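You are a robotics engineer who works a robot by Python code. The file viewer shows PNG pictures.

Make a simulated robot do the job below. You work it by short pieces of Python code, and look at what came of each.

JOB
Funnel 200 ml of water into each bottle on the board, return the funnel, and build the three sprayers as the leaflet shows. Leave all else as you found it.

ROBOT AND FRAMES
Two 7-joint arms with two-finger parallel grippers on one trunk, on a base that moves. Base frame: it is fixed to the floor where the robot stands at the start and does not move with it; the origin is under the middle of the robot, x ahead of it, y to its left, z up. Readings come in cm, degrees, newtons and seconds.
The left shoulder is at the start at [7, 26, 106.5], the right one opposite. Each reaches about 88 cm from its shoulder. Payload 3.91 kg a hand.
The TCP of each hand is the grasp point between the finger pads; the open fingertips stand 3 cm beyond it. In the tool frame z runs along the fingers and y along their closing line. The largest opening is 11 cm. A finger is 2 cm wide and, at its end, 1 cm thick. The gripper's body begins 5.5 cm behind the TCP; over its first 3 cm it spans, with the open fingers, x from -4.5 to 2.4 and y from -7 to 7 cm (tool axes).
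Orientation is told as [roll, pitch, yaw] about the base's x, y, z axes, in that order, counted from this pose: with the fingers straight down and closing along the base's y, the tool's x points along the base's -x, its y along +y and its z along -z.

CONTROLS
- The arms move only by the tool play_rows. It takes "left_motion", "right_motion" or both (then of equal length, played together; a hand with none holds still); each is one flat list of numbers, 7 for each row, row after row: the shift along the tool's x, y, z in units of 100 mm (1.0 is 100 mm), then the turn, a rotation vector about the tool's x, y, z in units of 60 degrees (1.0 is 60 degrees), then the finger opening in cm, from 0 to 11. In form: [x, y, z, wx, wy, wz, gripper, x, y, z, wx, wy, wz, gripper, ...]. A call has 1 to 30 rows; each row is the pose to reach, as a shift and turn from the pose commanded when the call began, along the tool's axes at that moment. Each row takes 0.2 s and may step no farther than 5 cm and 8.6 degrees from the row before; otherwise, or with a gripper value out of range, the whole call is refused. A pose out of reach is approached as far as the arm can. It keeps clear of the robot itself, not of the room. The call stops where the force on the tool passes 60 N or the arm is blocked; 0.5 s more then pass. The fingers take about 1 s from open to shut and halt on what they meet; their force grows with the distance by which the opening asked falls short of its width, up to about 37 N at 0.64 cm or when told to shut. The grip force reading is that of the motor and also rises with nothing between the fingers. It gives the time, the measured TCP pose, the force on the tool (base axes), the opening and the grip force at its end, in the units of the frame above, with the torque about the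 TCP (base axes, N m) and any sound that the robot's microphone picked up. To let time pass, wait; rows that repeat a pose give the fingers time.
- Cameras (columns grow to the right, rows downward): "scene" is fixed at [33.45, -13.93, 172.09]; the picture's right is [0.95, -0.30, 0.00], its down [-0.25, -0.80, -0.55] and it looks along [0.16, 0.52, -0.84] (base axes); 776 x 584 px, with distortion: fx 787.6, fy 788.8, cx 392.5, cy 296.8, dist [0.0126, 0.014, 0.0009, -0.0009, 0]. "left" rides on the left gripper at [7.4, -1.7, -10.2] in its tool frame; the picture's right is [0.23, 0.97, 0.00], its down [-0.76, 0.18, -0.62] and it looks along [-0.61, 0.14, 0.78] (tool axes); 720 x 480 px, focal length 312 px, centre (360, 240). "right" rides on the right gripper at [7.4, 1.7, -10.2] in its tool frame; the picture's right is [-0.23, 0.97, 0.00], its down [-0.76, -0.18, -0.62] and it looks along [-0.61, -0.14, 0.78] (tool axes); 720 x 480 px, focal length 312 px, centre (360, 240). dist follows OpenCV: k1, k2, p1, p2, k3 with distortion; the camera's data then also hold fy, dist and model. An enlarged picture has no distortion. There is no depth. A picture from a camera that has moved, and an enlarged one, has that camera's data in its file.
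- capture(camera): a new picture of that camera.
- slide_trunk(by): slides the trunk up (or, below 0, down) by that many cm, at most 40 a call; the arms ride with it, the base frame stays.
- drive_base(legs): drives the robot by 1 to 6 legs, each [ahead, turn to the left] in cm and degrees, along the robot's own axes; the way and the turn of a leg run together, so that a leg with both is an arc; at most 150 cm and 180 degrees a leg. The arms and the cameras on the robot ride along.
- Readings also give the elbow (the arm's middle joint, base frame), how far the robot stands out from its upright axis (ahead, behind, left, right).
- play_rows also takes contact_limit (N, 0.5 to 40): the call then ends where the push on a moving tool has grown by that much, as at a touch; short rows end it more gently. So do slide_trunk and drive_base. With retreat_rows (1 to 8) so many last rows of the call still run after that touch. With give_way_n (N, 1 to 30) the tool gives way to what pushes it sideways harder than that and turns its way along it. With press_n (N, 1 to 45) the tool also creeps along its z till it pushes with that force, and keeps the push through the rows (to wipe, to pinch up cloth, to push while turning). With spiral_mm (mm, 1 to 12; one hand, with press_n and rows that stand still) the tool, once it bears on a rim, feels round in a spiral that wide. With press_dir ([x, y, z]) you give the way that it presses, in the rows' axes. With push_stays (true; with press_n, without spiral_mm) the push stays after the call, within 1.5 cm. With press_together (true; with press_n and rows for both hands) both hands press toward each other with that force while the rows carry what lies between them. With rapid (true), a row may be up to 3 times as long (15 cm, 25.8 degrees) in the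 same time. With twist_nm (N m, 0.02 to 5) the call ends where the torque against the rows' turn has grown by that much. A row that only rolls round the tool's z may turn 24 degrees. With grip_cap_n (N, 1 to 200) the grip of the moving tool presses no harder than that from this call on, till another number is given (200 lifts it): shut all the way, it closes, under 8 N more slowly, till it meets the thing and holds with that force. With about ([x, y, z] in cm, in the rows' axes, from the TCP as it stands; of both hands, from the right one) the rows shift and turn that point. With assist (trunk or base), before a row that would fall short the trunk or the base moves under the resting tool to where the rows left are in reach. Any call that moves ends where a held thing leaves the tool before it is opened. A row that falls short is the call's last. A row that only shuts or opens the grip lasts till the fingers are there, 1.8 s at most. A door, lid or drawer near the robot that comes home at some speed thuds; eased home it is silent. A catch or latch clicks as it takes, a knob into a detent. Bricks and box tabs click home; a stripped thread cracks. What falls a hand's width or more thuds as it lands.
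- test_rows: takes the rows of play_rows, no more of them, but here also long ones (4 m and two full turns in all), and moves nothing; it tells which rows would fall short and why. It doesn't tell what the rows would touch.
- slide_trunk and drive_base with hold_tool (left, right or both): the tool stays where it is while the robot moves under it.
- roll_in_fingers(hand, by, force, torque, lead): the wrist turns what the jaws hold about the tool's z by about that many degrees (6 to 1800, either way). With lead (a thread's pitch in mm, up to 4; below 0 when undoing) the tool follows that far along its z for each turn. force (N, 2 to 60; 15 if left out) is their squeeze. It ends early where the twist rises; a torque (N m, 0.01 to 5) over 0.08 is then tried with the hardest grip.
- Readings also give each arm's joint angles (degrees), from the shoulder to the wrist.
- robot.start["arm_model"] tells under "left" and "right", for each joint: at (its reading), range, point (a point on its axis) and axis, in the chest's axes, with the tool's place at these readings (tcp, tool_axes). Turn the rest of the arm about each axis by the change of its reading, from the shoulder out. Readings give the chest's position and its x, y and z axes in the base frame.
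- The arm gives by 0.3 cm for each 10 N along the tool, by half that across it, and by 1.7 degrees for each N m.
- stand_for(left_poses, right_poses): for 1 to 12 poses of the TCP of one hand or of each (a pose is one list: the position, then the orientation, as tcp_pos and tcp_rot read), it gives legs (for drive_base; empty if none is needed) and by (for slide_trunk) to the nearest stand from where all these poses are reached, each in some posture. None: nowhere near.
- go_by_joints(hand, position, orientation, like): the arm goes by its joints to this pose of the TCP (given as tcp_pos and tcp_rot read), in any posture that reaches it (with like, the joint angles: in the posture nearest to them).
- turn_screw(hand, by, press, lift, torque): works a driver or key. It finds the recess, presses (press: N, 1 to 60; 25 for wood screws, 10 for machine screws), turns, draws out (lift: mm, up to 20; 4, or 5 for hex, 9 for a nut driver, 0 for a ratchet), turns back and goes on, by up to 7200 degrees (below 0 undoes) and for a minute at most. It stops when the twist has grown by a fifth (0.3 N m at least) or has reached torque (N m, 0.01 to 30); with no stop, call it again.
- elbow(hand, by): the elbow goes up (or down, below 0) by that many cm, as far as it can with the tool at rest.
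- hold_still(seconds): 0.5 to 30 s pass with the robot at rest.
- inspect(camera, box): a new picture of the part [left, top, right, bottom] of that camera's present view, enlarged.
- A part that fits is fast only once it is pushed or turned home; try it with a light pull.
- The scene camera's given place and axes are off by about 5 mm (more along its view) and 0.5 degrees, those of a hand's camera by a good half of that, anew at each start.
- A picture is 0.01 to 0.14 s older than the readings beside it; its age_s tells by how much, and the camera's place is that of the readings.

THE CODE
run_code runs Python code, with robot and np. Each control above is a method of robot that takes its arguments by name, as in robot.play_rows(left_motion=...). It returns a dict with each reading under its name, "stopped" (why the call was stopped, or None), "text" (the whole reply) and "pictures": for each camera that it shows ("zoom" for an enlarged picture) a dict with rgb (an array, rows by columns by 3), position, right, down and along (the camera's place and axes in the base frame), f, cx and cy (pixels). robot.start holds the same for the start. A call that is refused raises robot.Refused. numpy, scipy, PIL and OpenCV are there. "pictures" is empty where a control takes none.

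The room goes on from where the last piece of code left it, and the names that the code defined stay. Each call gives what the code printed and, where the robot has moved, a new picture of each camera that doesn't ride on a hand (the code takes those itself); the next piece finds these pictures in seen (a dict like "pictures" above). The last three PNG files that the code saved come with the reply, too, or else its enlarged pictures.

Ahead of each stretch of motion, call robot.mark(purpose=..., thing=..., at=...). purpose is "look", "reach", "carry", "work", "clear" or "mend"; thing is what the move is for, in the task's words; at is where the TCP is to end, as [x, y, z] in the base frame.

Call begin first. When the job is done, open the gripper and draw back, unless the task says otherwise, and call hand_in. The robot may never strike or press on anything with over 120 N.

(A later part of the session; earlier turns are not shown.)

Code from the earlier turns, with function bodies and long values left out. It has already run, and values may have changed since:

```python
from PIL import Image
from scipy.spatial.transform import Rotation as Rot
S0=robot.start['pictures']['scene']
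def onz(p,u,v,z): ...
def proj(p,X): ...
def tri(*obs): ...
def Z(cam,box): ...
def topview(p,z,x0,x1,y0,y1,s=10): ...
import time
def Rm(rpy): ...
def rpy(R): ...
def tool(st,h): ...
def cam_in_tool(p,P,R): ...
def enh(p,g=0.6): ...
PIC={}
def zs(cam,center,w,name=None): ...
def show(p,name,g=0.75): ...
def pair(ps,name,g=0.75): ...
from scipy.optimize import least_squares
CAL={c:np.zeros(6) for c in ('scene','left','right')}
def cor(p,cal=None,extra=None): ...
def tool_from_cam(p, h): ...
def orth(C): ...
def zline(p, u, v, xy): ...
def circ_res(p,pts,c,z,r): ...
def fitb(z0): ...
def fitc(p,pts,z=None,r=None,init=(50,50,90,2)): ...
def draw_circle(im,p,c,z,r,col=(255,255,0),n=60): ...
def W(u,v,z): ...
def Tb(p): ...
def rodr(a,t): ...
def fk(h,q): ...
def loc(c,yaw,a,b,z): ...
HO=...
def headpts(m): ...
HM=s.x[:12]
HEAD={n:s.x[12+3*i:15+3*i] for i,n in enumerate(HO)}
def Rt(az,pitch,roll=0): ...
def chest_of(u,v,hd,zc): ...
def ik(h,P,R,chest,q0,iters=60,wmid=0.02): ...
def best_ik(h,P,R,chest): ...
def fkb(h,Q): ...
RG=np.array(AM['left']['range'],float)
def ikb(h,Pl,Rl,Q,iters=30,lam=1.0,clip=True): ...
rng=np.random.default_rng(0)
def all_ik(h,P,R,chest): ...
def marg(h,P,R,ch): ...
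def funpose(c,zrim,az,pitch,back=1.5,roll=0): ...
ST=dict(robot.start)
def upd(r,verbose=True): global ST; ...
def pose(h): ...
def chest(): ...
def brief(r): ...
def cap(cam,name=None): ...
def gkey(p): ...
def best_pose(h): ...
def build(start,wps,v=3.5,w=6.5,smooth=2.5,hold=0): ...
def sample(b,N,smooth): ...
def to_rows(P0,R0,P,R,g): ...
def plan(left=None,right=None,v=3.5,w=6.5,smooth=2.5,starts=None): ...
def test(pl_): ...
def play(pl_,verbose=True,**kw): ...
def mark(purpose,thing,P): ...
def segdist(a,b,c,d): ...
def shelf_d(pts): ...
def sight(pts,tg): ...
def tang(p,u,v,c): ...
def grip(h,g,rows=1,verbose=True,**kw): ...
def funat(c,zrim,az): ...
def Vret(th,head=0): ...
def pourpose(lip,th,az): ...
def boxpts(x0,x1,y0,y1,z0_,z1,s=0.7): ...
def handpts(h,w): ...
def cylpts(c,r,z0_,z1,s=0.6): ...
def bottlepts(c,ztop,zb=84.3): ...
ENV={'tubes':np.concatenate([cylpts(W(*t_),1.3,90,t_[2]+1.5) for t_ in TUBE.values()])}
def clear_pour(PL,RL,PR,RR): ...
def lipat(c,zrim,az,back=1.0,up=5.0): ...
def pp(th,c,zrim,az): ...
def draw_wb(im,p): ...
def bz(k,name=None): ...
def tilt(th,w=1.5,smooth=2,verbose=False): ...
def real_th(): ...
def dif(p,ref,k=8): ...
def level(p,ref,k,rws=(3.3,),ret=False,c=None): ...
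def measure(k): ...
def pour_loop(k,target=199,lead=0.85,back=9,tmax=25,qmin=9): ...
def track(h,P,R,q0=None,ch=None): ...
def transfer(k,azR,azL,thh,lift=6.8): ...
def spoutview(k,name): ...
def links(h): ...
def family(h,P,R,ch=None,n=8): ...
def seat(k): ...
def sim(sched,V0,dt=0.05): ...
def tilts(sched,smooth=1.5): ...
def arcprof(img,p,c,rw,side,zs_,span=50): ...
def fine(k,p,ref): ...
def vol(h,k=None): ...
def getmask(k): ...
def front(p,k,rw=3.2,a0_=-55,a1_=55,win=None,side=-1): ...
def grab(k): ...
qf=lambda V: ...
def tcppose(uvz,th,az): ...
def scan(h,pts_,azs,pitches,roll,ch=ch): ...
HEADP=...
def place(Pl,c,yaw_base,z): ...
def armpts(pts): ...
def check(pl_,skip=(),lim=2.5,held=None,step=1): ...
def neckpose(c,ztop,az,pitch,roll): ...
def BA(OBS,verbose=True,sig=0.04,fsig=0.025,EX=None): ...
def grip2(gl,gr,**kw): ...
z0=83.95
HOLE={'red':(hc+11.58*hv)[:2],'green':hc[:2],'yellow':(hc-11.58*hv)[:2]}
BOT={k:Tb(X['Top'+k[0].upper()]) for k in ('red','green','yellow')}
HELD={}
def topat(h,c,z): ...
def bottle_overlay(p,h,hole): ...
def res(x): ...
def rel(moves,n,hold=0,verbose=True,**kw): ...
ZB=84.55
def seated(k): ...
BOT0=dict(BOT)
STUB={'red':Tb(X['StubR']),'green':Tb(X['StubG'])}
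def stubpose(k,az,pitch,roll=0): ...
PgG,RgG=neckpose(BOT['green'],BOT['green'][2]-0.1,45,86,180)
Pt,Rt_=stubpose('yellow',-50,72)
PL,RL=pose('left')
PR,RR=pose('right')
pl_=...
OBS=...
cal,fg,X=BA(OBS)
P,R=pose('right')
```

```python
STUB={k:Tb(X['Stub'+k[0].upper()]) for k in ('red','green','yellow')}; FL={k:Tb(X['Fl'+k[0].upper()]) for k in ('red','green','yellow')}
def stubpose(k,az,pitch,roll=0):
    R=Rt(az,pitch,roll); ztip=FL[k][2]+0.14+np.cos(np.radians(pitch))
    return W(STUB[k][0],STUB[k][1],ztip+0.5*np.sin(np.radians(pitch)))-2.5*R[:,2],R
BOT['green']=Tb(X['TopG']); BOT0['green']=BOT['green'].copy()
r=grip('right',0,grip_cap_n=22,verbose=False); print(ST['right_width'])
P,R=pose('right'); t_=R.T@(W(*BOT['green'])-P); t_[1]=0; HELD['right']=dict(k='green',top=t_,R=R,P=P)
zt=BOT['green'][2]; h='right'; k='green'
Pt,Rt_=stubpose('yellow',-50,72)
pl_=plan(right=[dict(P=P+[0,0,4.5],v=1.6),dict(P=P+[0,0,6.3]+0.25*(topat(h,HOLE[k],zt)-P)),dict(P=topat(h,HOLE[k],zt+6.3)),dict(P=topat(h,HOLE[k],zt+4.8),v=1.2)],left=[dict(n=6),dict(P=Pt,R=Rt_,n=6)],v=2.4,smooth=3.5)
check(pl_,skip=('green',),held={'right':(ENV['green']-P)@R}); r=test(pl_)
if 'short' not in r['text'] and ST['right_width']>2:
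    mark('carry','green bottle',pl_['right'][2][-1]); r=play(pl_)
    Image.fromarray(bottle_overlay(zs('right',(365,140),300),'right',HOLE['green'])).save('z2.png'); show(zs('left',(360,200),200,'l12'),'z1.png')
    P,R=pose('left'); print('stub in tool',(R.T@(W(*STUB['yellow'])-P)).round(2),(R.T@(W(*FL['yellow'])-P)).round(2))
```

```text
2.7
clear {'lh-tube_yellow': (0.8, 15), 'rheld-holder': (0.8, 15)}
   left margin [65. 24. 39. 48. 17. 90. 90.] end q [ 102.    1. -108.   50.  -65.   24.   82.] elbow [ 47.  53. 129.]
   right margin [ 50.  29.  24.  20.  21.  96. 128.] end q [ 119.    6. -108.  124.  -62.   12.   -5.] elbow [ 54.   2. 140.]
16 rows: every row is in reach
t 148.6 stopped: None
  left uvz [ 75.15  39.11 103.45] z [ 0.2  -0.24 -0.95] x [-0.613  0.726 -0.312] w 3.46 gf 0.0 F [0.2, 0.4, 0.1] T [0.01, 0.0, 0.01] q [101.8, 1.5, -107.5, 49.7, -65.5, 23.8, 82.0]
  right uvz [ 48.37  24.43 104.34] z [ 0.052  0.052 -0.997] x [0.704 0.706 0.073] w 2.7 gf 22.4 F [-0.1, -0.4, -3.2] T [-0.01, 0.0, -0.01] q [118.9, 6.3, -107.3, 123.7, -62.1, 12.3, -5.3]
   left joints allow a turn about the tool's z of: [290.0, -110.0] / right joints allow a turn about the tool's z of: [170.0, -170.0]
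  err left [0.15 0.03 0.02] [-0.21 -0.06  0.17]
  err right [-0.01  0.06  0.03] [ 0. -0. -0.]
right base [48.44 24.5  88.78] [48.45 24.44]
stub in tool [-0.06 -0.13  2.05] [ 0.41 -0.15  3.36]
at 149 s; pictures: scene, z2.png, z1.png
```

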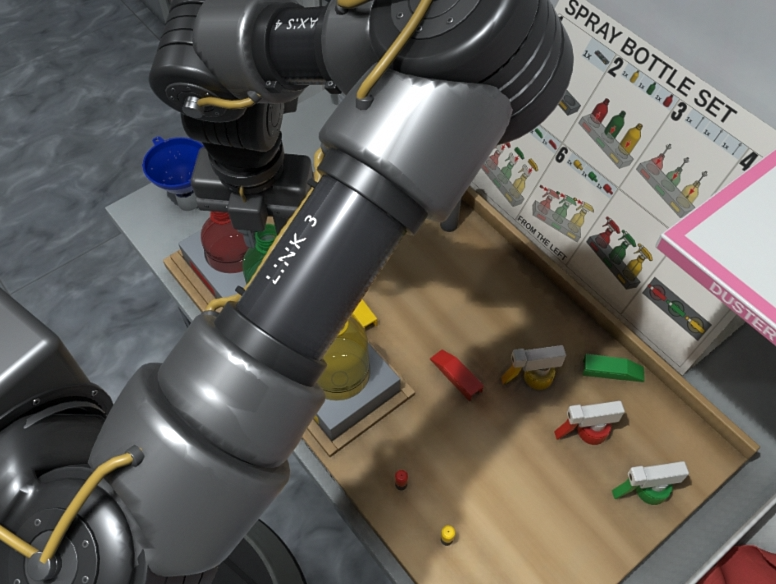

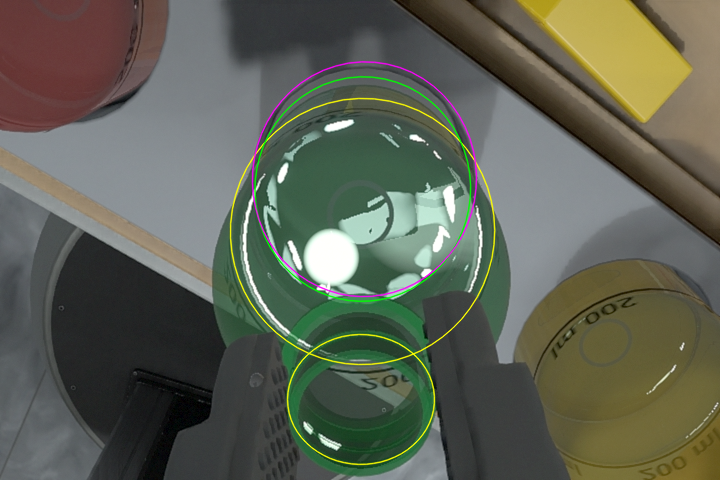

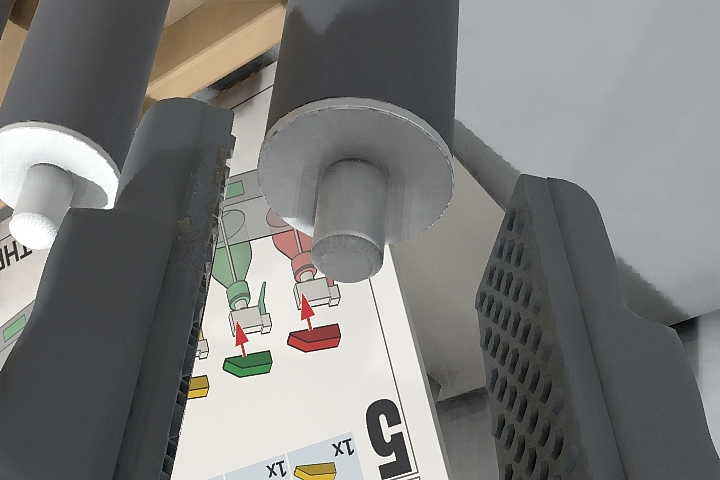

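```python
zt=BOT0['green'][2]-z0+ZB
pl_=plan(right=[dict(P=topat('right',HOLE['green'],zt+0.6),R=HELD['right']['R'],n=7),dict(P=topat('right',HOLE['green'],zt-0.4),n=4)],smooth=1)
r=play(pl_,contact_limit=7)
P,R=pose('right'); top=P+R@HELD['right']['top']; print('base z',top[2]-(BOT0['green'][2]-z0))
if abs(top[2]-(BOT0['green'][2]-z0)-ZB)<0.45:
    mark('clear','green bottle',P+[0,0,5]); r=grip('right',5,verbose=False)
    BOT['green']=seated('green'); ENV['green']=bottlepts(W(*BOT['green']),BOT['green'][2],ZB)
    mark('reach','dip tube',pose('left')[0]); r=grip('left',0,grip_cap_n=15)
    show(zs('left',(360,200),200,'l13'),'z1.png')
```

```text
t 151.7 stopped: stopped in row 12 (right hand): the force on the tool changed by as much as was asked; the commanded pose now lies on the row's line, as far along as the tool got
  left uvz [ 75.11  39.07 103.43] z [ 0.2  -0.24 -0.95] x [-0.613  0.726 -0.312] w 3.46 gf 0.0 F [-0.4, -0.4, -0.3] T [0.02, 0.01, 0.01] q [101.8, 1.6, -107.4, 49.8, -65.5, 23.7, 82.1]
  right uvz [ 48.32  24.36 100.09] z [ 0.051  0.051 -0.997] x [0.705 0.705 0.071] w 2.7 gf 22.4 F [-0.4, 1.5, -2.6] T [-0.01, 0.0, 0.02] q [114.1, 4.8, -111.0, 123.5, -60.9, 6.0, -5.5]
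   right joints allow a turn about the tool's z of: [180.0, -170.0] / stopped in row 12 (right hand): the force on the tool changed by as much as was asked; the commanded pose now lies on the row's line, as far along as the tool got
  err right [-0.05 -0.01  0.38] [-0.07  0.07 -0.1 ]
base z 84.5298139221139
t 154.4 stopped: None
  left uvz [ 74.9   39.07 103.46] z [ 0.198 -0.242 -0.95 ] x [-0.613  0.726 -0.312] w 0.74 gf 28.4 F [-0.8, -0.2, 0.8] T [-0.07, -0.02, 0.0] q [101.7, 1.5, -107.5, 49.5, -65.5, 23.9, 81.9]
  right uvz [ 48.31  24.34 100.08] z [ 0.052  0.049 -0.997] x [0.705 0.705 0.071] w 4.97 gf 0.0 F [-0.5, -0.3, 0.1] T [0.0, -0.02, -0.02] q [114.1, 4.8, -111.1, 123.5, -60.9, 6.0, -5.6]
   left joints allow a turn about the tool's z of: [290.0, -110.0]
at 154 s; pictures: scene, z1.png
```

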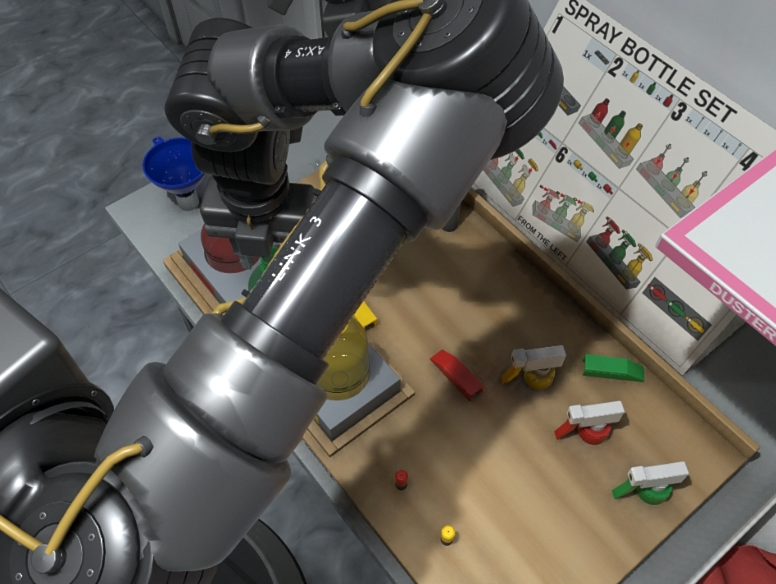

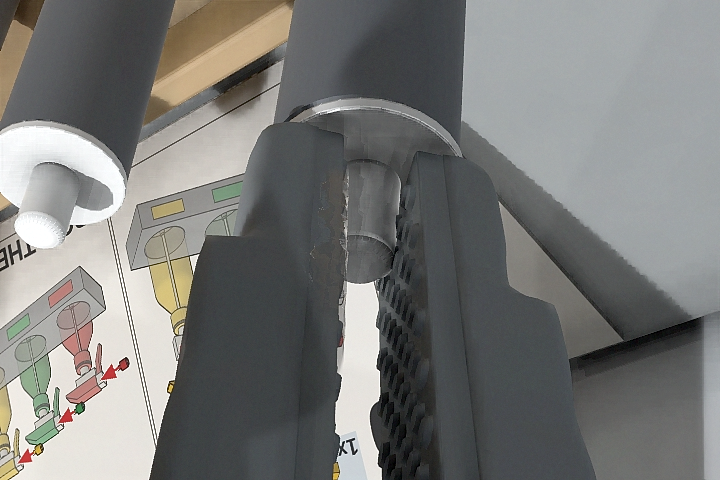

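```python
z0=83.92
def res(x):
    r=[]
    for i,(n,(p,pts,base,top)) in enumerate(HO.items()):
        c=x[12+3*i:14+3*i]; yaw=x[14+3*i]; q=cor(p)
        P=[loc(c,yaw,a,b,z0+z) for a,b,z in headpts(x)]
        r+=list(((proj(q,P)-np.array(pts))/78).ravel())
        r+=circ_res(p,base,c,z0,x[10])+circ_res(p,top,c,z0+x[11],x[10])
        r+=list(3*(P[-1]-X['Hole'+n[0].upper()]))
    return r
s=least_squares(res,np.concatenate([HM]+[HEAD[n] for n in HO])); HM=s.x[:12]; print(HM.round(2),np.std(s.fun).round(3))
HEAD={n:s.x[12+3*i:15+3*i] for i,n in enumerate(HO)}
for n in HEAD: print(n,Tb([*HEAD[n][:2],0]).round(2),(HEAD[n][2]-21.1).round(1)); ENV['head_'+n]=place(HEADP,HEAD[n],HEAD[n][2],z0)
QS=RG[:,0]+(RG[:,1]-RG[:,0])*rng.random((200,7))
for k in ('red','green'):
  for pitch in (90,72):
    R=Rt(HEAD[k][2]-21.1-180,pitch,0); P=np.array([*HEAD[k][:2],z0+5.3])-2*R[:,2]
    print(k,pitch); family('right',P,R,n=6)
for v_,zz in ((36,101.5),(12.9,105.5)):
  for pitch in (90,72):
    R=Rt(-90,pitch,0); print('place',v_,pitch); family('right',W(48.45,v_,zz)-2*R[:,2],R,n=5)
```

```text
[2.12 2.54 3.98 0.72 0.78 3.73 6.39 5.19 6.67 5.81 1.75 1.95] 0.047
yellow [68.44 -1.64  0.  ] 149.4
red [ 68.47 -10.86   0.  ] 149.6
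green [ 68.48 -20.07   0.  ] 149.8
red 90
    [ 86.  54. -93.  90. -84.  -3. 170.] 0.0 elbow [ 51. -27. 121.] w [ 69. -11. 118.] shelf 2.0
    [ 89.  54. -98.  91. -81.  -1. 170.] 2.0 elbow [ 51. -27. 122.] w [ 69. -11. 118.] shelf 2.0
    [  91.  -12.  102.   92.   78.    1. -127.] 6.0 elbow [ 57.   9. 123.] w [ 68. -11. 118.] shelf 2.0
    [ 110.   -1.  138.   97.   41.   15. -141.] 9.0 elbow [ 57.   3. 134.] w [ 66. -11. 118.] shelf 1.0
    [ 114.    3.  145.   98.   32.   17. -145.] 2.0 elbow [ 56.   0. 136.] w [ 66. -11. 118.] shelf 2.0
    [ -60.  146.   14.   98.  -30.   17. -170.] 1.0 elbow [ 54. -18. 136.] w [ 66. -10. 118.] shelf 2.0
red 72
    [  75.  -23.   79.  106.   84.  -23. -126.] 0.0 elbow [ 53.  15. 114.] w [ 64.  -5. 117.] shelf 6.0
    [  90.  -22.  103.  109.   64.  -16. -131.] 1.0 elbow [ 54.  15. 122.] w [ 63.  -6. 117.] shelf 6.0
    [ 103.   51. -125.  108.  -67.  -17. -172.] 0.0 elbow [ 52. -25. 127.] w [ 63.  -7. 117.] shelf 5.0
    [ 115.   43. -147.  110.  -51.  -13. -167.] 0.0 elbow [ 53. -22. 132.] w [ 62.  -7. 117.] shelf 5.0
    [ -62.  141.   25.  110.  -45.  -11. -165.] 4.0 elbow [ 53. -20. 134.] w [ 62.  -7. 117.] shelf 5.0
    [ -61.  145.   20.  110.  -40.  -10. -163.] 2.0 elbow [ 54. -18. 135.] w [ 62.  -7. 117.] shelf 5.0
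green 90
    [  88.    1.   97.   84.   83.   -1. -132.] 1.0 elbow [ 59.   1. 121.] w [ 69. -20. 118.] shelf 2.0
    [  90.   62. -100.   85.  -80.    1.  156.] 4.0 elbow [ 48. -31. 122.] w [ 68. -20. 118.] shelf 2.0
    [  97.   61. -113.   86.  -74.    5.  158.] 10.0 elbow [ 48. -30. 124.] w [ 68. -20. 118.] shelf 2.0
    [ 112.   56. -141.   89.  -58.   13.  164.] 6.0 elbow [ 49. -29. 129.] w [ 67. -19. 118.] shelf 2.0
    [-62. 129.  26.  91. -48.  16. 169.] 3.0 elbow [ 50. -27. 132.] w [ 67. -19. 118.] shelf 2.0
    [ 115.   15.  144.   93.   29.   21. -155.] 3.0 elbow [ 57.  -8. 135.] w [ 66. -20. 117.] shelf 2.0
green 72
    [  77.   -9.   84.  102.   84.  -25. -135.] 0.0 elbow [ 56.   7. 115.] w [ 64. -15. 117.] shelf 4.0
    [ 74.  67. -79. 102. -83. -24. 166.] 1.0 elbow [ 45. -33. 118.] w [ 63. -18. 117.] shelf 5.0
    [  87.   -9.   99.  104.   70.  -19. -139.] 14.0 elbow [ 57.   7. 120.] w [ 63. -15. 117.] shelf 5.0
    [  95.   66. -110.  103.  -71.  -19.  169.] 3.0 elbow [ 46. -32. 123.] w [ 63. -17. 117.] shelf 5.0
    [ 102.   64. -120.  104.  -67.  -17.  171.] 1.0 elbow [ 46. -32. 125.] w [ 63. -17. 117.] shelf 5.0
    [ 114.    7.  141.  107.   25.   -7. -155.] 6.0 elbow [ 57.  -3. 136.] w [ 62. -16. 117.] shelf 6.0
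place 36 90
    [104.  -9. -93.  94. -84.  14. -64.] 0.0 elbow [ 54.  13. 132.] w [ 47.  35. 130.] shelf 27.0
    [ 111.  -10. -101.   96.  -73.   19.  -61.] 11.0 elbow [ 53.  13. 135.] w [ 46.  35. 130.] shelf 29.0
    [ 119.  -12. -112.   98.  -58.   25.  -56.] 11.0 elbow [ 50.  13. 140.] w [ 46.  34. 130.] shelf 32.0
    [ 131.  -18. -128.  101.  -32.   30.  -47.] 5.0 elbow [ 45.  16. 145.] w [ 46.  33. 129.] shelf 38.0
    [ 138.  -23. -138.  102.  -16.   32.  -41.] 0.0 elbow [ 41.  18. 146.] w [ 46.  33. 129.] shelf 41.0
place 36 72
place 12.9 90
    [110.  25. -88. 136. -84.  20. -55.] 0.0 elbow [ 56. -10. 135.] w [ 46.  11. 134.] shelf 16.0
    [117.  25. -98. 136. -74.  20. -55.] 8.0 elbow [ 55. -10. 139.] w [ 46.  11. 134.] shelf 20.0
    [ 128.   22. -113.  136.  -60.   19.  -56.] 8.0 elbow [ 52.  -9. 144.] w [ 46.  11. 134.] shelf 25.0
    [ 132.   20. -120.  136.  -53.   19.  -56.] 8.0 elbow [ 51.  -8. 146.] w [ 46.  12. 134.] shelf 27.0
    [ 148.    5. -147.  135.  -22.   18.  -57.] 0.0 elbow [ 43.  -1. 153.] w [ 46.  12. 134.] shelf 28.0
place 12.9 72
    [ 118.   11. -102.  127.  -84.   29.  -57.] 0.0 elbow [ 55.  -1. 140.] w [ 45.  20. 133.] shelf 23.0
    [ 122.   10. -107.  127.  -78.   29.  -57.] 6.0 elbow [ 53.  -0. 142.] w [ 45.  19. 133.] shelf 25.0
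    [ 128.    7. -116.  128.  -67.   30.  -56.] 16.0 elbow [ 51.   1. 145.] w [ 45.  19. 133.] shelf 29.0
    [ 138.    1. -130.  128.  -49.   31.  -55.] 16.0 elbow [ 47.   3. 150.] w [ 45.  19. 133.] shelf 32.0
    [ 148.   -9. -145.  128.  -27.   32.  -54.] 2.0 elbow [ 40.   8. 153.] w [ 45.  19. 132.] shelf 32.0
at 154 s; pictures: none, as the robot has not moved
```

```python
QS=RG[:,0]+(RG[:,1]-RG[:,0])*rng.random((100,7))
def bestfam(h,P,R,ch,mmin=3):
    Q,m,pts=all_ik(h,P,R,ch)
    if Q is None or m[0]<mmin: return 'none'
    k=np.where(m>=mmin)[0]; sd=np.array([shelf_d(pts[i]) for i in k]); i=k[np.argmax(np.minimum(sd,10)+0.05*m[k])]
    return 'sh%.0f m%.0f q%s e%s'%(shelf_d(pts[i]),m[i],Q[i].round(0).astype(int).tolist(),Tb(pts[i,3]).round(0).astype(int).tolist())
cp0,cR0=chest()
for zc in (95,105,113,122.4):
    ch=(np.array([cp0[0],cp0[1],zc]),cR0); print('trunk',zc)
    for name,az,pitch,roll in (('top',-30.4,90,0),('top180',-30.4,90,180),('lean65',-30.4,65,0),('lean65 r180',-30.4,65,180),('side65',59.6,65,180)):
        R=Rt(az,pitch,roll); P=np.array([*HEAD['green'][:2],z0+5.3])-2*R[:,2]
        R2=Rt(az-59.6,pitch,roll)
        print('  ',name,'pick',bestfam('right',P,R,ch),'| place',[int(marg('right',W(48.45,v_,zz)-2*R2[:,2],R2,ch)) for v_,zz in ((36,101.5),(24.5,103.5),(12.9,105.5))])
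```

```text
trunk 95
   top pick sh7 m20 q[141, 6, 127, 89, 47, 51, -145] e[47, -5, 123] | place [9, 14, 5]
   top180 pick sh7 m17 q[143, 7, 130, 90, 41, 52, 32] e[46, -5, 123] | place [9, 12, 1]
   lean65 pick sh12 m12 q[135, -11, 111, 111, 49, 15, -154] e[47, 6, 121] | place [-3, -3, -3]
   lean65 r180 pick sh12 m17 q[147, -5, 130, 112, 27, 18, 20] e[43, 2, 126] | place [-3, 1, 1]
   side65 pick sh11 m20 q[145, 19, 124, 90, 64, 40, -54] e[45, -13, 123] | place [9, 9, -3]
trunk 105
   top pick sh4 m26 q[125, 3, 119, 93, 57, 34, -144] e[53, -2, 125] | place [13, 16, 18]
   top180 pick sh5 m9 q[136, 11, 138, 96, 28, 40, 24] e[49, -7, 130] | place [13, 19, 15]
   lean65 pick sh10 m15 q[130, -6, 124, 116, 37, 2, -157] e[50, 4, 128] | place [0, 0, 4]
   lean65 r180 pick sh10 m16 q[128, -7, 121, 116, 40, 1, 24] e[50, 5, 127] | place [0, 6, 13]
   side65 pick sh10 m20 q[135, 21, 127, 96, 60, 28, -64] e[50, -14, 128] | place [7, 8, 6]
trunk 113
   top pick sh3 m25 q[117, 5, 122, 94, 54, 25, -146] e[56, -2, 129] | place [13, 14, 13]
   top180 pick sh3 m8 q[126, 12, 139, 97, 30, 30, 24] e[53, -7, 133] | place [13, 27, 13]
   lean65 pick sh9 m15 q[123, -1, 132, 116, 30, -9, -156] e[53, 2, 132] | place [-7, 7, 5]
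   lean65 r180 pick sh8 m20 q[-43, 127, 22, 115, -56, -12, 3] e[45, -29, 128] | place [-7, 8, 20]
   side65 pick sh9 m21 q[-33, 126, -7, 99, -14, 28, -97] e[42, -31, 130] | place [6, 14, -1]
trunk 122.4
   top pick sh2 m23 q[105, 6, 124, 90, 54, 14, -143] e[58, -2, 130] | place [12, 23, 8]
   top180 pick sh2 m5 q[-57, 142, 1, 94, -23, 22, 1] e[52, -21, 136] | place [11, 23, 8]
   lean65 pick sh13 m4 q[16, 19, 18, 112, 8, -111, 15] e[36, -14, 89] | place [-7, 8, 8]
   lean65 r180 pick sh13 m4 q[17, 16, 22, 112, 1, -111, -162] e[37, -12, 89] | place [-7, 8, 19]
   side65 pick sh8 m15 q[-51, 122, 2, 95, -10, 21, -100] e[45, -32, 133] | place [2, 11, -2]
at 154 s; pictures: none, as the robot has not moved
```

```python
QS=RG[:,0]+(RG[:,1]-RG[:,0])*rng.random((80,7))
bu=Tb([ST['robot x, y, heading'][0],ST['robot x, y, heading'][1],0]); print(bu)
t0=time.time()
for du,hd,zc in ((0,12.5,135),(0,12.5,142),(0,0,135),(0,25,135),(-6,12.5,135),(-6,12.5,122),(0,0,122)):
    ch=chest_of(bu[0]+du*np.cos(np.radians(12.5)),bu[1]+du*np.sin(np.radians(12.5)),hd,zc); print('stand',du,hd,zc)
    for name,az,pitch,roll in (('top',-30.4,90,0),('lean75',-30.4,75,0),('side62',59.6,62,180)):
        R=Rt(az,pitch,roll); P=np.array([*HEAD['green'][:2],z0+5.3])-2*R[:,2]
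        R2=Rt(az-59.6,pitch,roll)
        print('  ',name,'pick',bestfam('right',P,R,ch),'| place',[int(marg('right',W(48.45,v_,zz)-2*R2[:,2],R2,ch)) for v_,zz in ((36,101.5),(24.5,103.5),(12.9,105.5))])
    print('   hold',[(pt,[int(marg('left',W(46.5,v_,zz),Rt(-10,pt,0),ch)) for v_,zz in ((36,90.5),(24.5,91.5),(12.9,92.5))]) for pt in (5,25)])
print(time.time()-t0)
```

```text
[ 8.67415177 20.20179178  0.        ]
stand 0 12.5 135
   top pick sh10 m5 q[23, 16, 23, 83, 13, -110, 3] e[40, -11, 103] | place [11, 24, 9]
   lean75 pick sh11 m16 q[15, 12, 27, 94, -3, -99, 17] e[35, -10, 100] | place [0, 12, 16]
   side62 pick sh13 m5 q[33, 5, 64, 82, -2, -110, 76] e[44, -5, 104] | place [-3, 5, 0]
   hold [(5, [40, 30, 15]), (25, [29, 29, 13])]
stand 0 12.5 142
   top pick sh10 m19 q[27, 17, 40, 62, -61, -96, 61] e[42, -12, 111] | place [9, 21, 14]
   lean75 pick sh11 m29 q[14, 10, 23, 84, 17, -86, 2] e[34, -9, 107] | place [-1, 11, 17]
   side62 pick sh10 m18 q[36, 11, 52, 59, 64, -97, 20] e[46, -8, 113] | place [2, 4, 1]
   hold [(5, [41, 28, 11]), (25, [43, 30, 14])]
stand 0 0 135
   top pick sh10 m11 q[33, 8, 13, 70, 0, -104, 15] e[39, -12, 106] | place [-1, 10, 21]
   lean75 pick sh11 m20 q[30, 10, -7, 76, 61, -95, -27] e[37, -12, 104] | place [-9, 0, 15]
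   side62 pick sh13 m11 q[38, -1, 48, 72, -1, -104, 81] e[41, -8, 106] | place [-1, 0, 5]
   hold [(5, [35, 32, 17]), (25, [23, 26, 12])]
stand 0 25 135
   top pick sh1 m21 q[55, 77, -82, 85, -63, -5, 151] e[50, -29, 129] | place [21, 14, -1]
   lean75 pick sh11 m14 q[10, 10, 52, 101, -12, -101, 15] e[37, -5, 99] | place [12, 18, 4]
   side62 pick sh8 m51 q[48, 88, -95, 87, -19, 16, -121] e[45, -33, 132] | place [3, 3, -8]
   hold [(5, [41, 28, 11]), (25, [35, 27, 10])]
stand -6 12.5 135
   top pick sh10 m12 q[40, 19, 3, 53, 68, -103, -40] e[43, -12, 109] | place [11, 24, 19]
   lean75 pick sh11 m21 q[28, 16, 6, 75, 60, -94, -29] e[37, -11, 104] | place [0, 13, 18]
   side62 pick sh13 m12 q[42, 15, 75, 55, -69, -103, 135] e[42, -12, 109] | place [0, 7, 5]
   hold [(5, [42, 31, 15]), (25, [35, 29, 15])]
stand -6 12.5 122
   top pick sh3 m13 q[107, 11, 134, 77, 46, 26, -138] e[52, -6, 130] | place [10, 25, 20]
   lean75 pick sh6 m16 q[107, 2, 131, 92, 39, 4, -142] e[52, 0, 131] | place [-3, 13, 14]
   side62 pick sh10 m6 q[-60, 128, 4, 84, 1, 28, -93] e[43, -29, 131] | place [3, 9, 2]
   hold [(5, [22, 28, 12]), (25, [14, 19, 15])]
stand 0 0 122
   top pick sh3 m11 q[106, -3, 136, 78, 49, 24, -137] e[53, -6, 130] | place [0, 14, 20]
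   lean75 pick sh6 m8 q[109, -10, 139, 94, 35, 4, -144] e[52, -1, 132] | place [-12, 3, 18]
   side62 pick sh8 m35 q[91, 57, -109, 82, -49, 18, -120] e[39, -36, 122] | place [-4, 6, 3]
   hold [(5, [9, 16, 12]), (25, [0, 5, 1])]
9.977231979370117
at 154 s; pictures: none, as the robot has not moved
```

```python
def hold_tube(k):
    P,R=pose('left'); f=R.T@(W(*FL[k])-P); f[1]=0
    HELD['left']=dict(k=k,top=f,R=R,P=P)
TL={'yellow':16.1,'green':14.1,'red':12.1}
def flat(c,z,daz=0):
    R=Rot.from_euler('z',daz,degrees=True).as_matrix()@HELD['left']['R']; return dict(P=W(c[0],c[1],z)-R@HELD['left']['top'],R=R)
hold_tube('yellow'); k='yellow'
PL,RL=pose('left'); PR,RR=pose('right'); zf=BOT[k][2]+TL[k]+1.2
pl_=plan(left=[dict(P=PL+[0,0,3],v=1.5),dict(P=PL+[0,0,19.5],v=3),flat((62,26),zf+2,-7),flat(HOLE[k]+[1.5,1.5],zf+1.5,-12),dict(flat(HOLE[k],zf,-12),v=1.5)],
         right=[dict(P=PR+[0,0,7],v=2),dict(P=W(54,8,110),R=Rt(55,86,180)),dict(P=W(55,-17,106),R=Rt(70,84,180)),dict(n=12)],smooth=3)
tubeP=(cylpts(W(*FL[k]),0.5,FL[k][2]-TL[k],FL[k][2])-PL)@RL
check(pl_,held={'left':tubeP},skip=('tube_yellow',)); r=test(pl_)
_,_,P,R,g=pl_['left']; print(np.round([Tb(p+r_@HELD['left']['top'])-[0,0,TL[k]] for p,r_ in zip(P,R)][5:14],2).tolist(),FL[k])
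```

```text
clear {'lheld-yellow': (1.5, 29), 'rh-green': (1.2, 0)}
   left margin [49. 12. 17. 28. -2. 54. 44.] end q [118. -11. -71.  94. -85.  18. 128.] elbow [ 43.  44. 141.]
   right margin [31. 28. 21.  9. -3. 95. 73.] end q [ 139.   75. -126.  126.  -87.   17.  -99.] elbow [ 38. -37. 130.]
31 rows: every row is in reach
[[75.4, 38.45, 90.28], [75.4, 38.45, 92.34], [75.4, 38.45, 94.4], [75.4, 38.45, 96.46], [75.4, 38.45, 98.51], [75.39, 38.45, 100.57], [75.05, 38.13, 102.24], [74.13, 37.28, 103.26], [72.64, 35.88, 103.63]] [ 75.45546789  38.49882416 100.12774037]
at 154 s; pictures: scene
```

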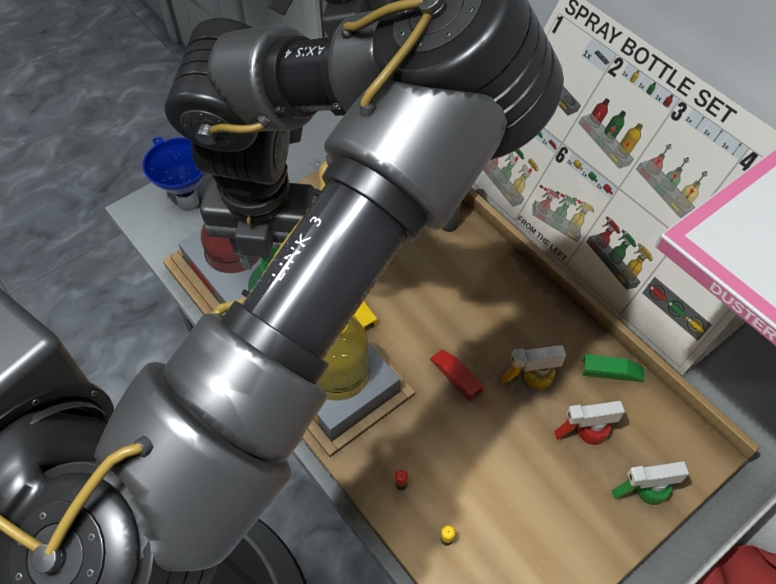

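```python
pl_=plan(left=[dict(P=PL+[0,0,3],v=1.5),dict(P=PL+[0,0,19.5],v=3.2),flat((62,26),zf+2,-7),flat(HOLE[k]+[1.5,1.5],zf+1.5,-12),dict(flat(HOLE[k],zf,-12),v=1.5)],
         right=[dict(P=PR+[0,0,7],v=2),dict(P=W(54,8,110),R=Rt(55,86,180)),dict(P=W(55,-17,106),R=Rt(70,84,180)),dict(n=7)],smooth=3)
print(len(pl_['left'][2]))
mark('carry','dip tube for the yellow bottle',pl_['left'][2][-1]); r=play(pl_)
def tubeview(k):
    P,R=pose('left'); f=P+R@HELD['left']['top']; ax=R@HELD['left']['R'].T@np.array([0,0,1.]); tip=f-TL[k]*ax; print('model tip',Tb(tip).round(2),BOT[k].round(2))
    ims=[]; ps_=[]
    for cam,w in (('scene',90),('left',130)):
        c=cap(cam) if cam!='scene' else S0
        z=zs(cam,proj(cor(c),W(BOT[k][0],BOT[k][1],BOT[k][2]+1.5)),w); im=enh(z,0.7).copy(); draw_circle(im,z,W(*BOT[k]),BOT[k][2],1.29); draw_circle(im,z,tip,tip[2],0.4,(0,255,0)); ims.append(im); ps_.append(z)
    Image.fromarray(ims[0]).save('z1.png'); Image.fromarray(ims[1]).save('z2.png'); return ps_
tv=tubeview('yellow'); show(cap('left'),'z3.png')
```

```text
26
t 160.0 stopped: None
  left uvz [ 48.14  13.5  121.27] z [ 0.142 -0.276 -0.951] x [-0.449  0.838 -0.311] w 0.73 gf 27.4 F [0.8, 0.0, -0.3] T [-0.03, 0.0, 0.02] q [128.2, -8.4, -85.2, 97.1, -66.3, 25.9, 133.8]
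  right uvz [ 54.95 -17.11 105.91] z [ 0.034  0.097 -0.995] x [0.343 0.934 0.103] w 4.97 gf 0.0 F [0.6, 0.2, -0.2] T [-0.03, 0.01, 0.02] q [144.7, 74.3, -134.4, 126.2, -83.6, 16.9, -99.1]
   left joints allow a turn about the tool's z of: [330.0, -40.0] / right joints allow a turn about the tool's z of: [270.0, -70.0]
  err left [ 0.04 -0.08 -0.18] [0.09 0.05 0.  ]
  err right [-0.05 -0.11 -0.09] [-0.06  0.13 -0.19]
model tip [ 48.48  12.82 101.84] [ 48.46  12.86 100.82]
at 160 s; pictures: scene, z1.png, z2.png, z3.png
```

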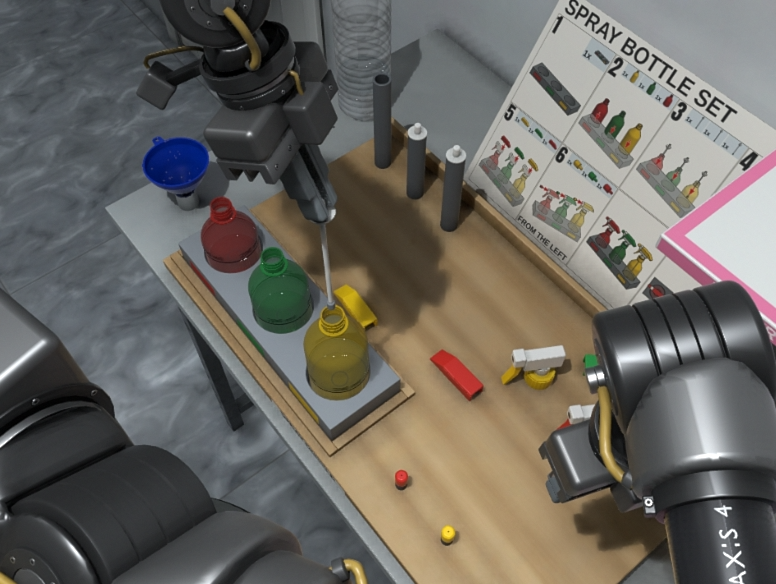

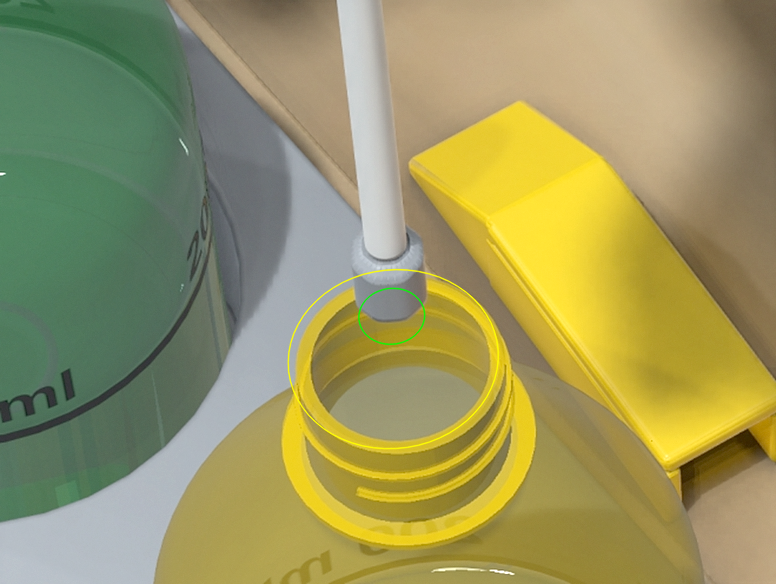

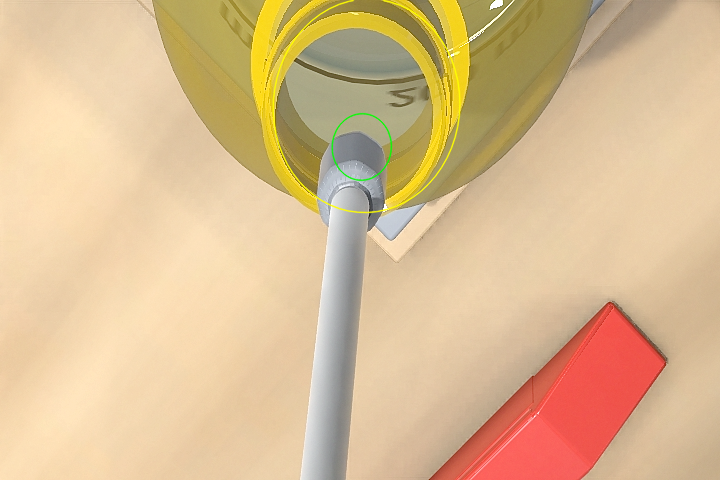

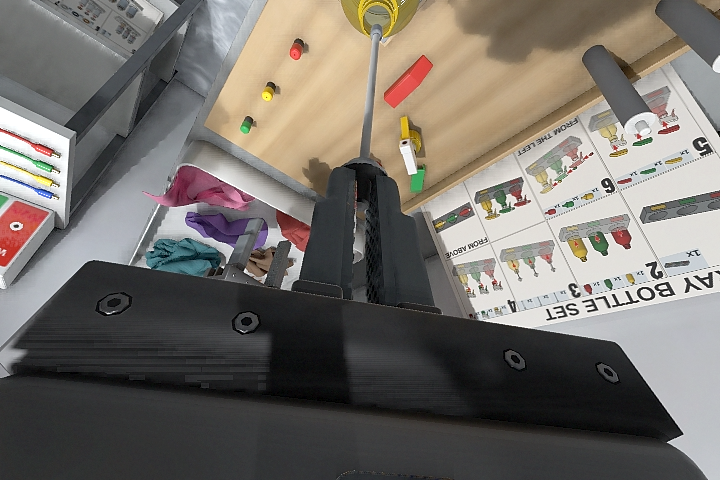

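```python
n_=tri((cor(tv[0]),403,365),(cor(tv[1]),360,113)); f_=tri((cor(tv[0]),387,251),(cor(tv[1]),348,197)); print('neck',Tb(n_[0]).round(2),n_[1],'filter top',Tb(f_[0]).round(2),f_[1])
BOT['yellow']=Tb(n_[0])
z=zs('left',(490,265),150); Image.fromarray(enh(z,1.0)[::-1,::-1]).resize((1080,720),Image.BICUBIC).save('z1.png')
PIC['s_rg']=zs('scene',(247,235),110); show(PIC['s_rg'],'z2.png')
show(zs('scene',(325,220),60),'z3.png')
```

```text
neck [ 48.48  12.75 100.73] [0.04, 0.04] filter top [ 48.44  12.76 103.37] [0.05, 0.05]
at 160 s; pictures: z1.png, z2.png, z3.png
```

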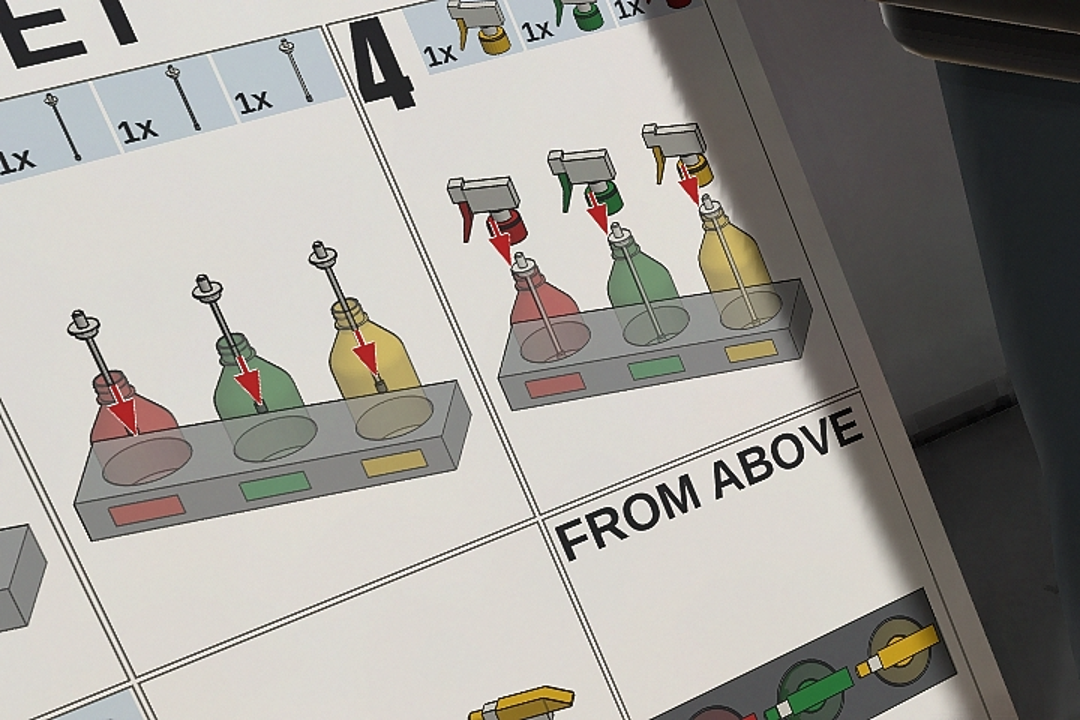

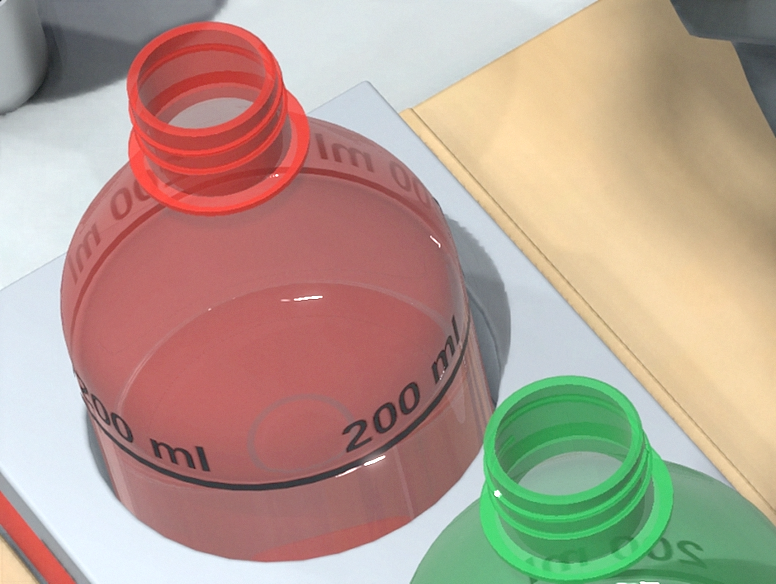

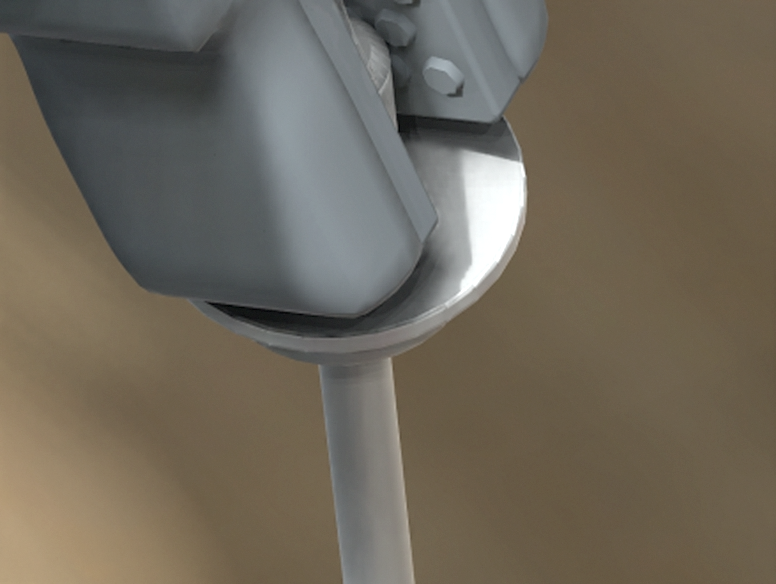

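```python
def flange_now():
    P,R=pose('left'); return Tb(P+R@HELD['left']['top'])
def insert_tube(k,daz):
    zt=BOT[k][2]
    pl_=plan(left=[dict(flat(BOT[k],zt+TL[k]-2,daz),v=1.5),dict(flat(BOT[k],zt+3.5,daz),v=3),dict(flat(BOT[k],zt+1.6,daz),v=1.2)],smooth=2)
    mark('carry','dip tube for the %s bottle'%k,flat(BOT[k],zt+0.2,daz)['P']); r=play(pl_,False); print('flange',flange_now().round(2),r['left_contact_force'])
    pl_=plan(left=[dict(flat(BOT[k],zt-0.4,daz),v=0.3)],smooth=0.5)
    r=play(pl_,contact_limit=10); print('flange',flange_now().round(2),'neck',BOT[k].round(2))
    return r
insert_tube('yellow',-12)
show(zs('left',(365,165),150),'z1.png'); show(zs('scene',proj(cor(S0),W(*BOT['yellow'])),60),'z2.png')
```

```text
flange [ 48.55  12.74 102.4 ] [-0.2, 0.8, 0.0]
t 164.4 stopped: stopped in row 8 (left hand): the force on the tool changed by as much as was asked; the commanded pose now lies on the row's line, as far along as the tool got
  left uvz [ 48.23  13.48 104.42] z [ 0.149 -0.278 -0.949] x [-0.448  0.836 -0.316] w 0.73 gf 27.4 F [0.4, -0.6, 0.6] T [-0.02, -0.03, 0.02] q [110.8, -12.0, -96.8, 105.8, -60.5, 3.5, 136.8]
  right uvz [ 54.95 -17.13 105.9 ] z [ 0.034  0.099 -0.995] x [0.343 0.933 0.105] w 4.97 gf 0.0 F [0.1, -0.4, 0.5] T [-0.01, -0.03, -0.01] q [144.8, 74.3, -134.4, 126.1, -83.7, 17.0, -99.1]
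   left joints allow a turn about the tool's z of: [220.0, -40.0] / stopped in row 8 (left hand): the force on the tool changed by as much as was asked; the commanded pose now lies on the row's line, as far along as the tool got
  err left [0.11 0.02 0.76] [-0.04 -0.35  0.09]
flange [ 48.61  12.77 101.09] neck [ 48.48  12.75 100.73]
at 164 s; pictures: scene, z1.png, z2.png
```

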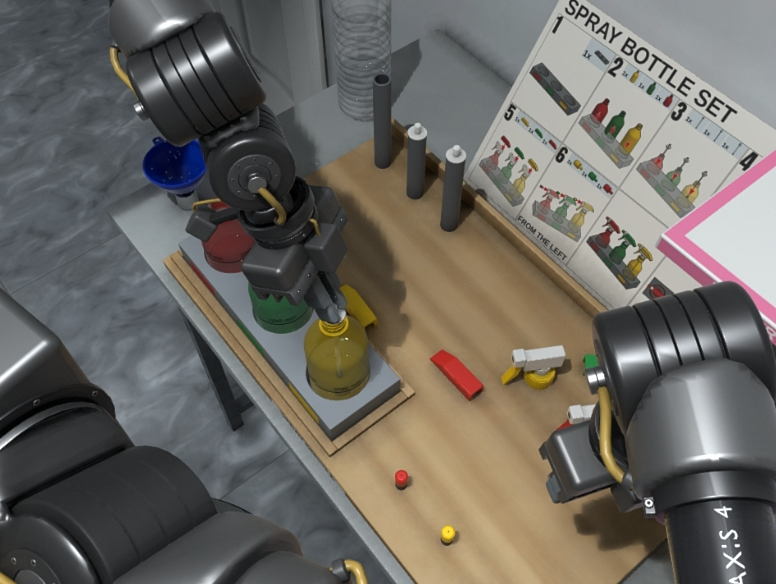

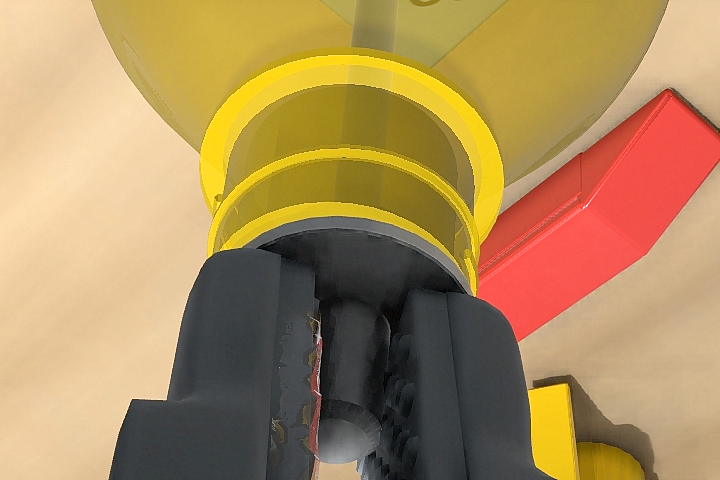

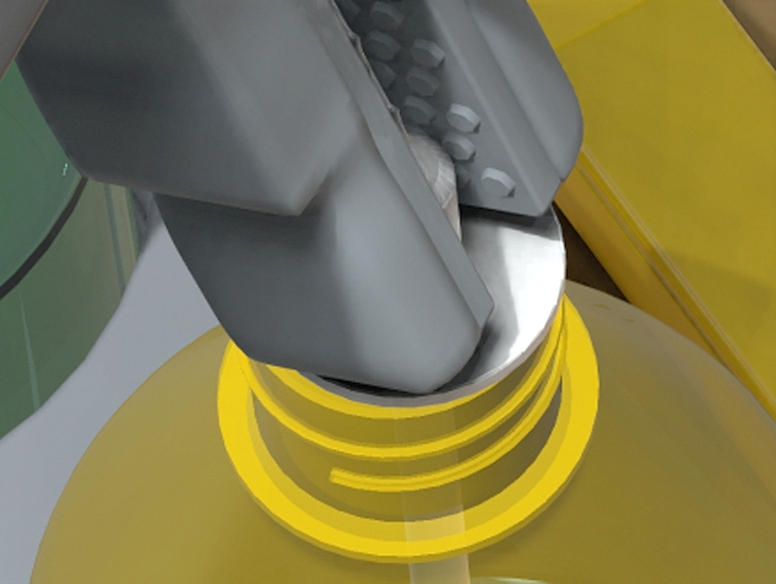

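```python
mark('work','press the dip tube home',pose('left')[0])
r=rel({'left':W(-0.08,0,-0.7)},3,hold=2); print(flange_now().round(2))
show(zs('scene',proj(cor(S0),W(*BOT['yellow'])),60),'z1.png')
r=rel({'left':[0,0,0.95]},4,hold=3); print(flange_now().round(2))
show(zs('scene',proj(cor(S0),W(*BOT['yellow'])),60),'z2.png')
```

```text
t 165.5 stopped: None
  left uvz [ 48.05  13.49 104.54] z [ 0.151 -0.285 -0.947] x [-0.447  0.834 -0.322] w 0.73 gf 27.8 F [1.1, -0.3, 17.2] T [-0.03, -0.1, 0.0] q [110.5, -11.8, -96.8, 106.1, -60.3, 2.8, 136.8]
  right uvz [ 54.93 -17.01 106.05] z [ 0.036  0.098 -0.995] x [0.343 0.933 0.105] w 4.97 gf 0.1 F [-0.2, -0.2, 0.0] T [0.01, 0.04, 0.01] q [144.8, 74.3, -134.4, 126.2, -83.6, 16.9, -99.1]
   left joints allow a turn about the tool's z of: [220.0, -40.0]
[ 48.43  12.75 101.22]
t 167.0 stopped: None
  left uvz [ 48.12  13.42 104.7 ] z [ 0.145 -0.277 -0.95 ] x [-0.45   0.836 -0.312] w 0.73 gf 27.7 F [-0.3, -0.6, -0.2] T [0.0, 0.0, 0.01] q [111.0, -11.9, -96.3, 106.0, -60.9, 3.8, 137.0]
  right uvz [ 55.08 -17.02 105.98] z [ 0.035  0.096 -0.995] x [0.343 0.934 0.103] w 4.97 gf 0.0 F [0.0, 0.1, -0.2] T [0.02, -0.03, -0.01] q [144.8, 74.3, -134.4, 126.1, -83.7, 17.0, -99.1]
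   left joints allow a turn about the tool's z of: [220.0, -40.0]
[ 48.48  12.71 101.37]
at 167 s; pictures: scene, z1.png, z2.png
```

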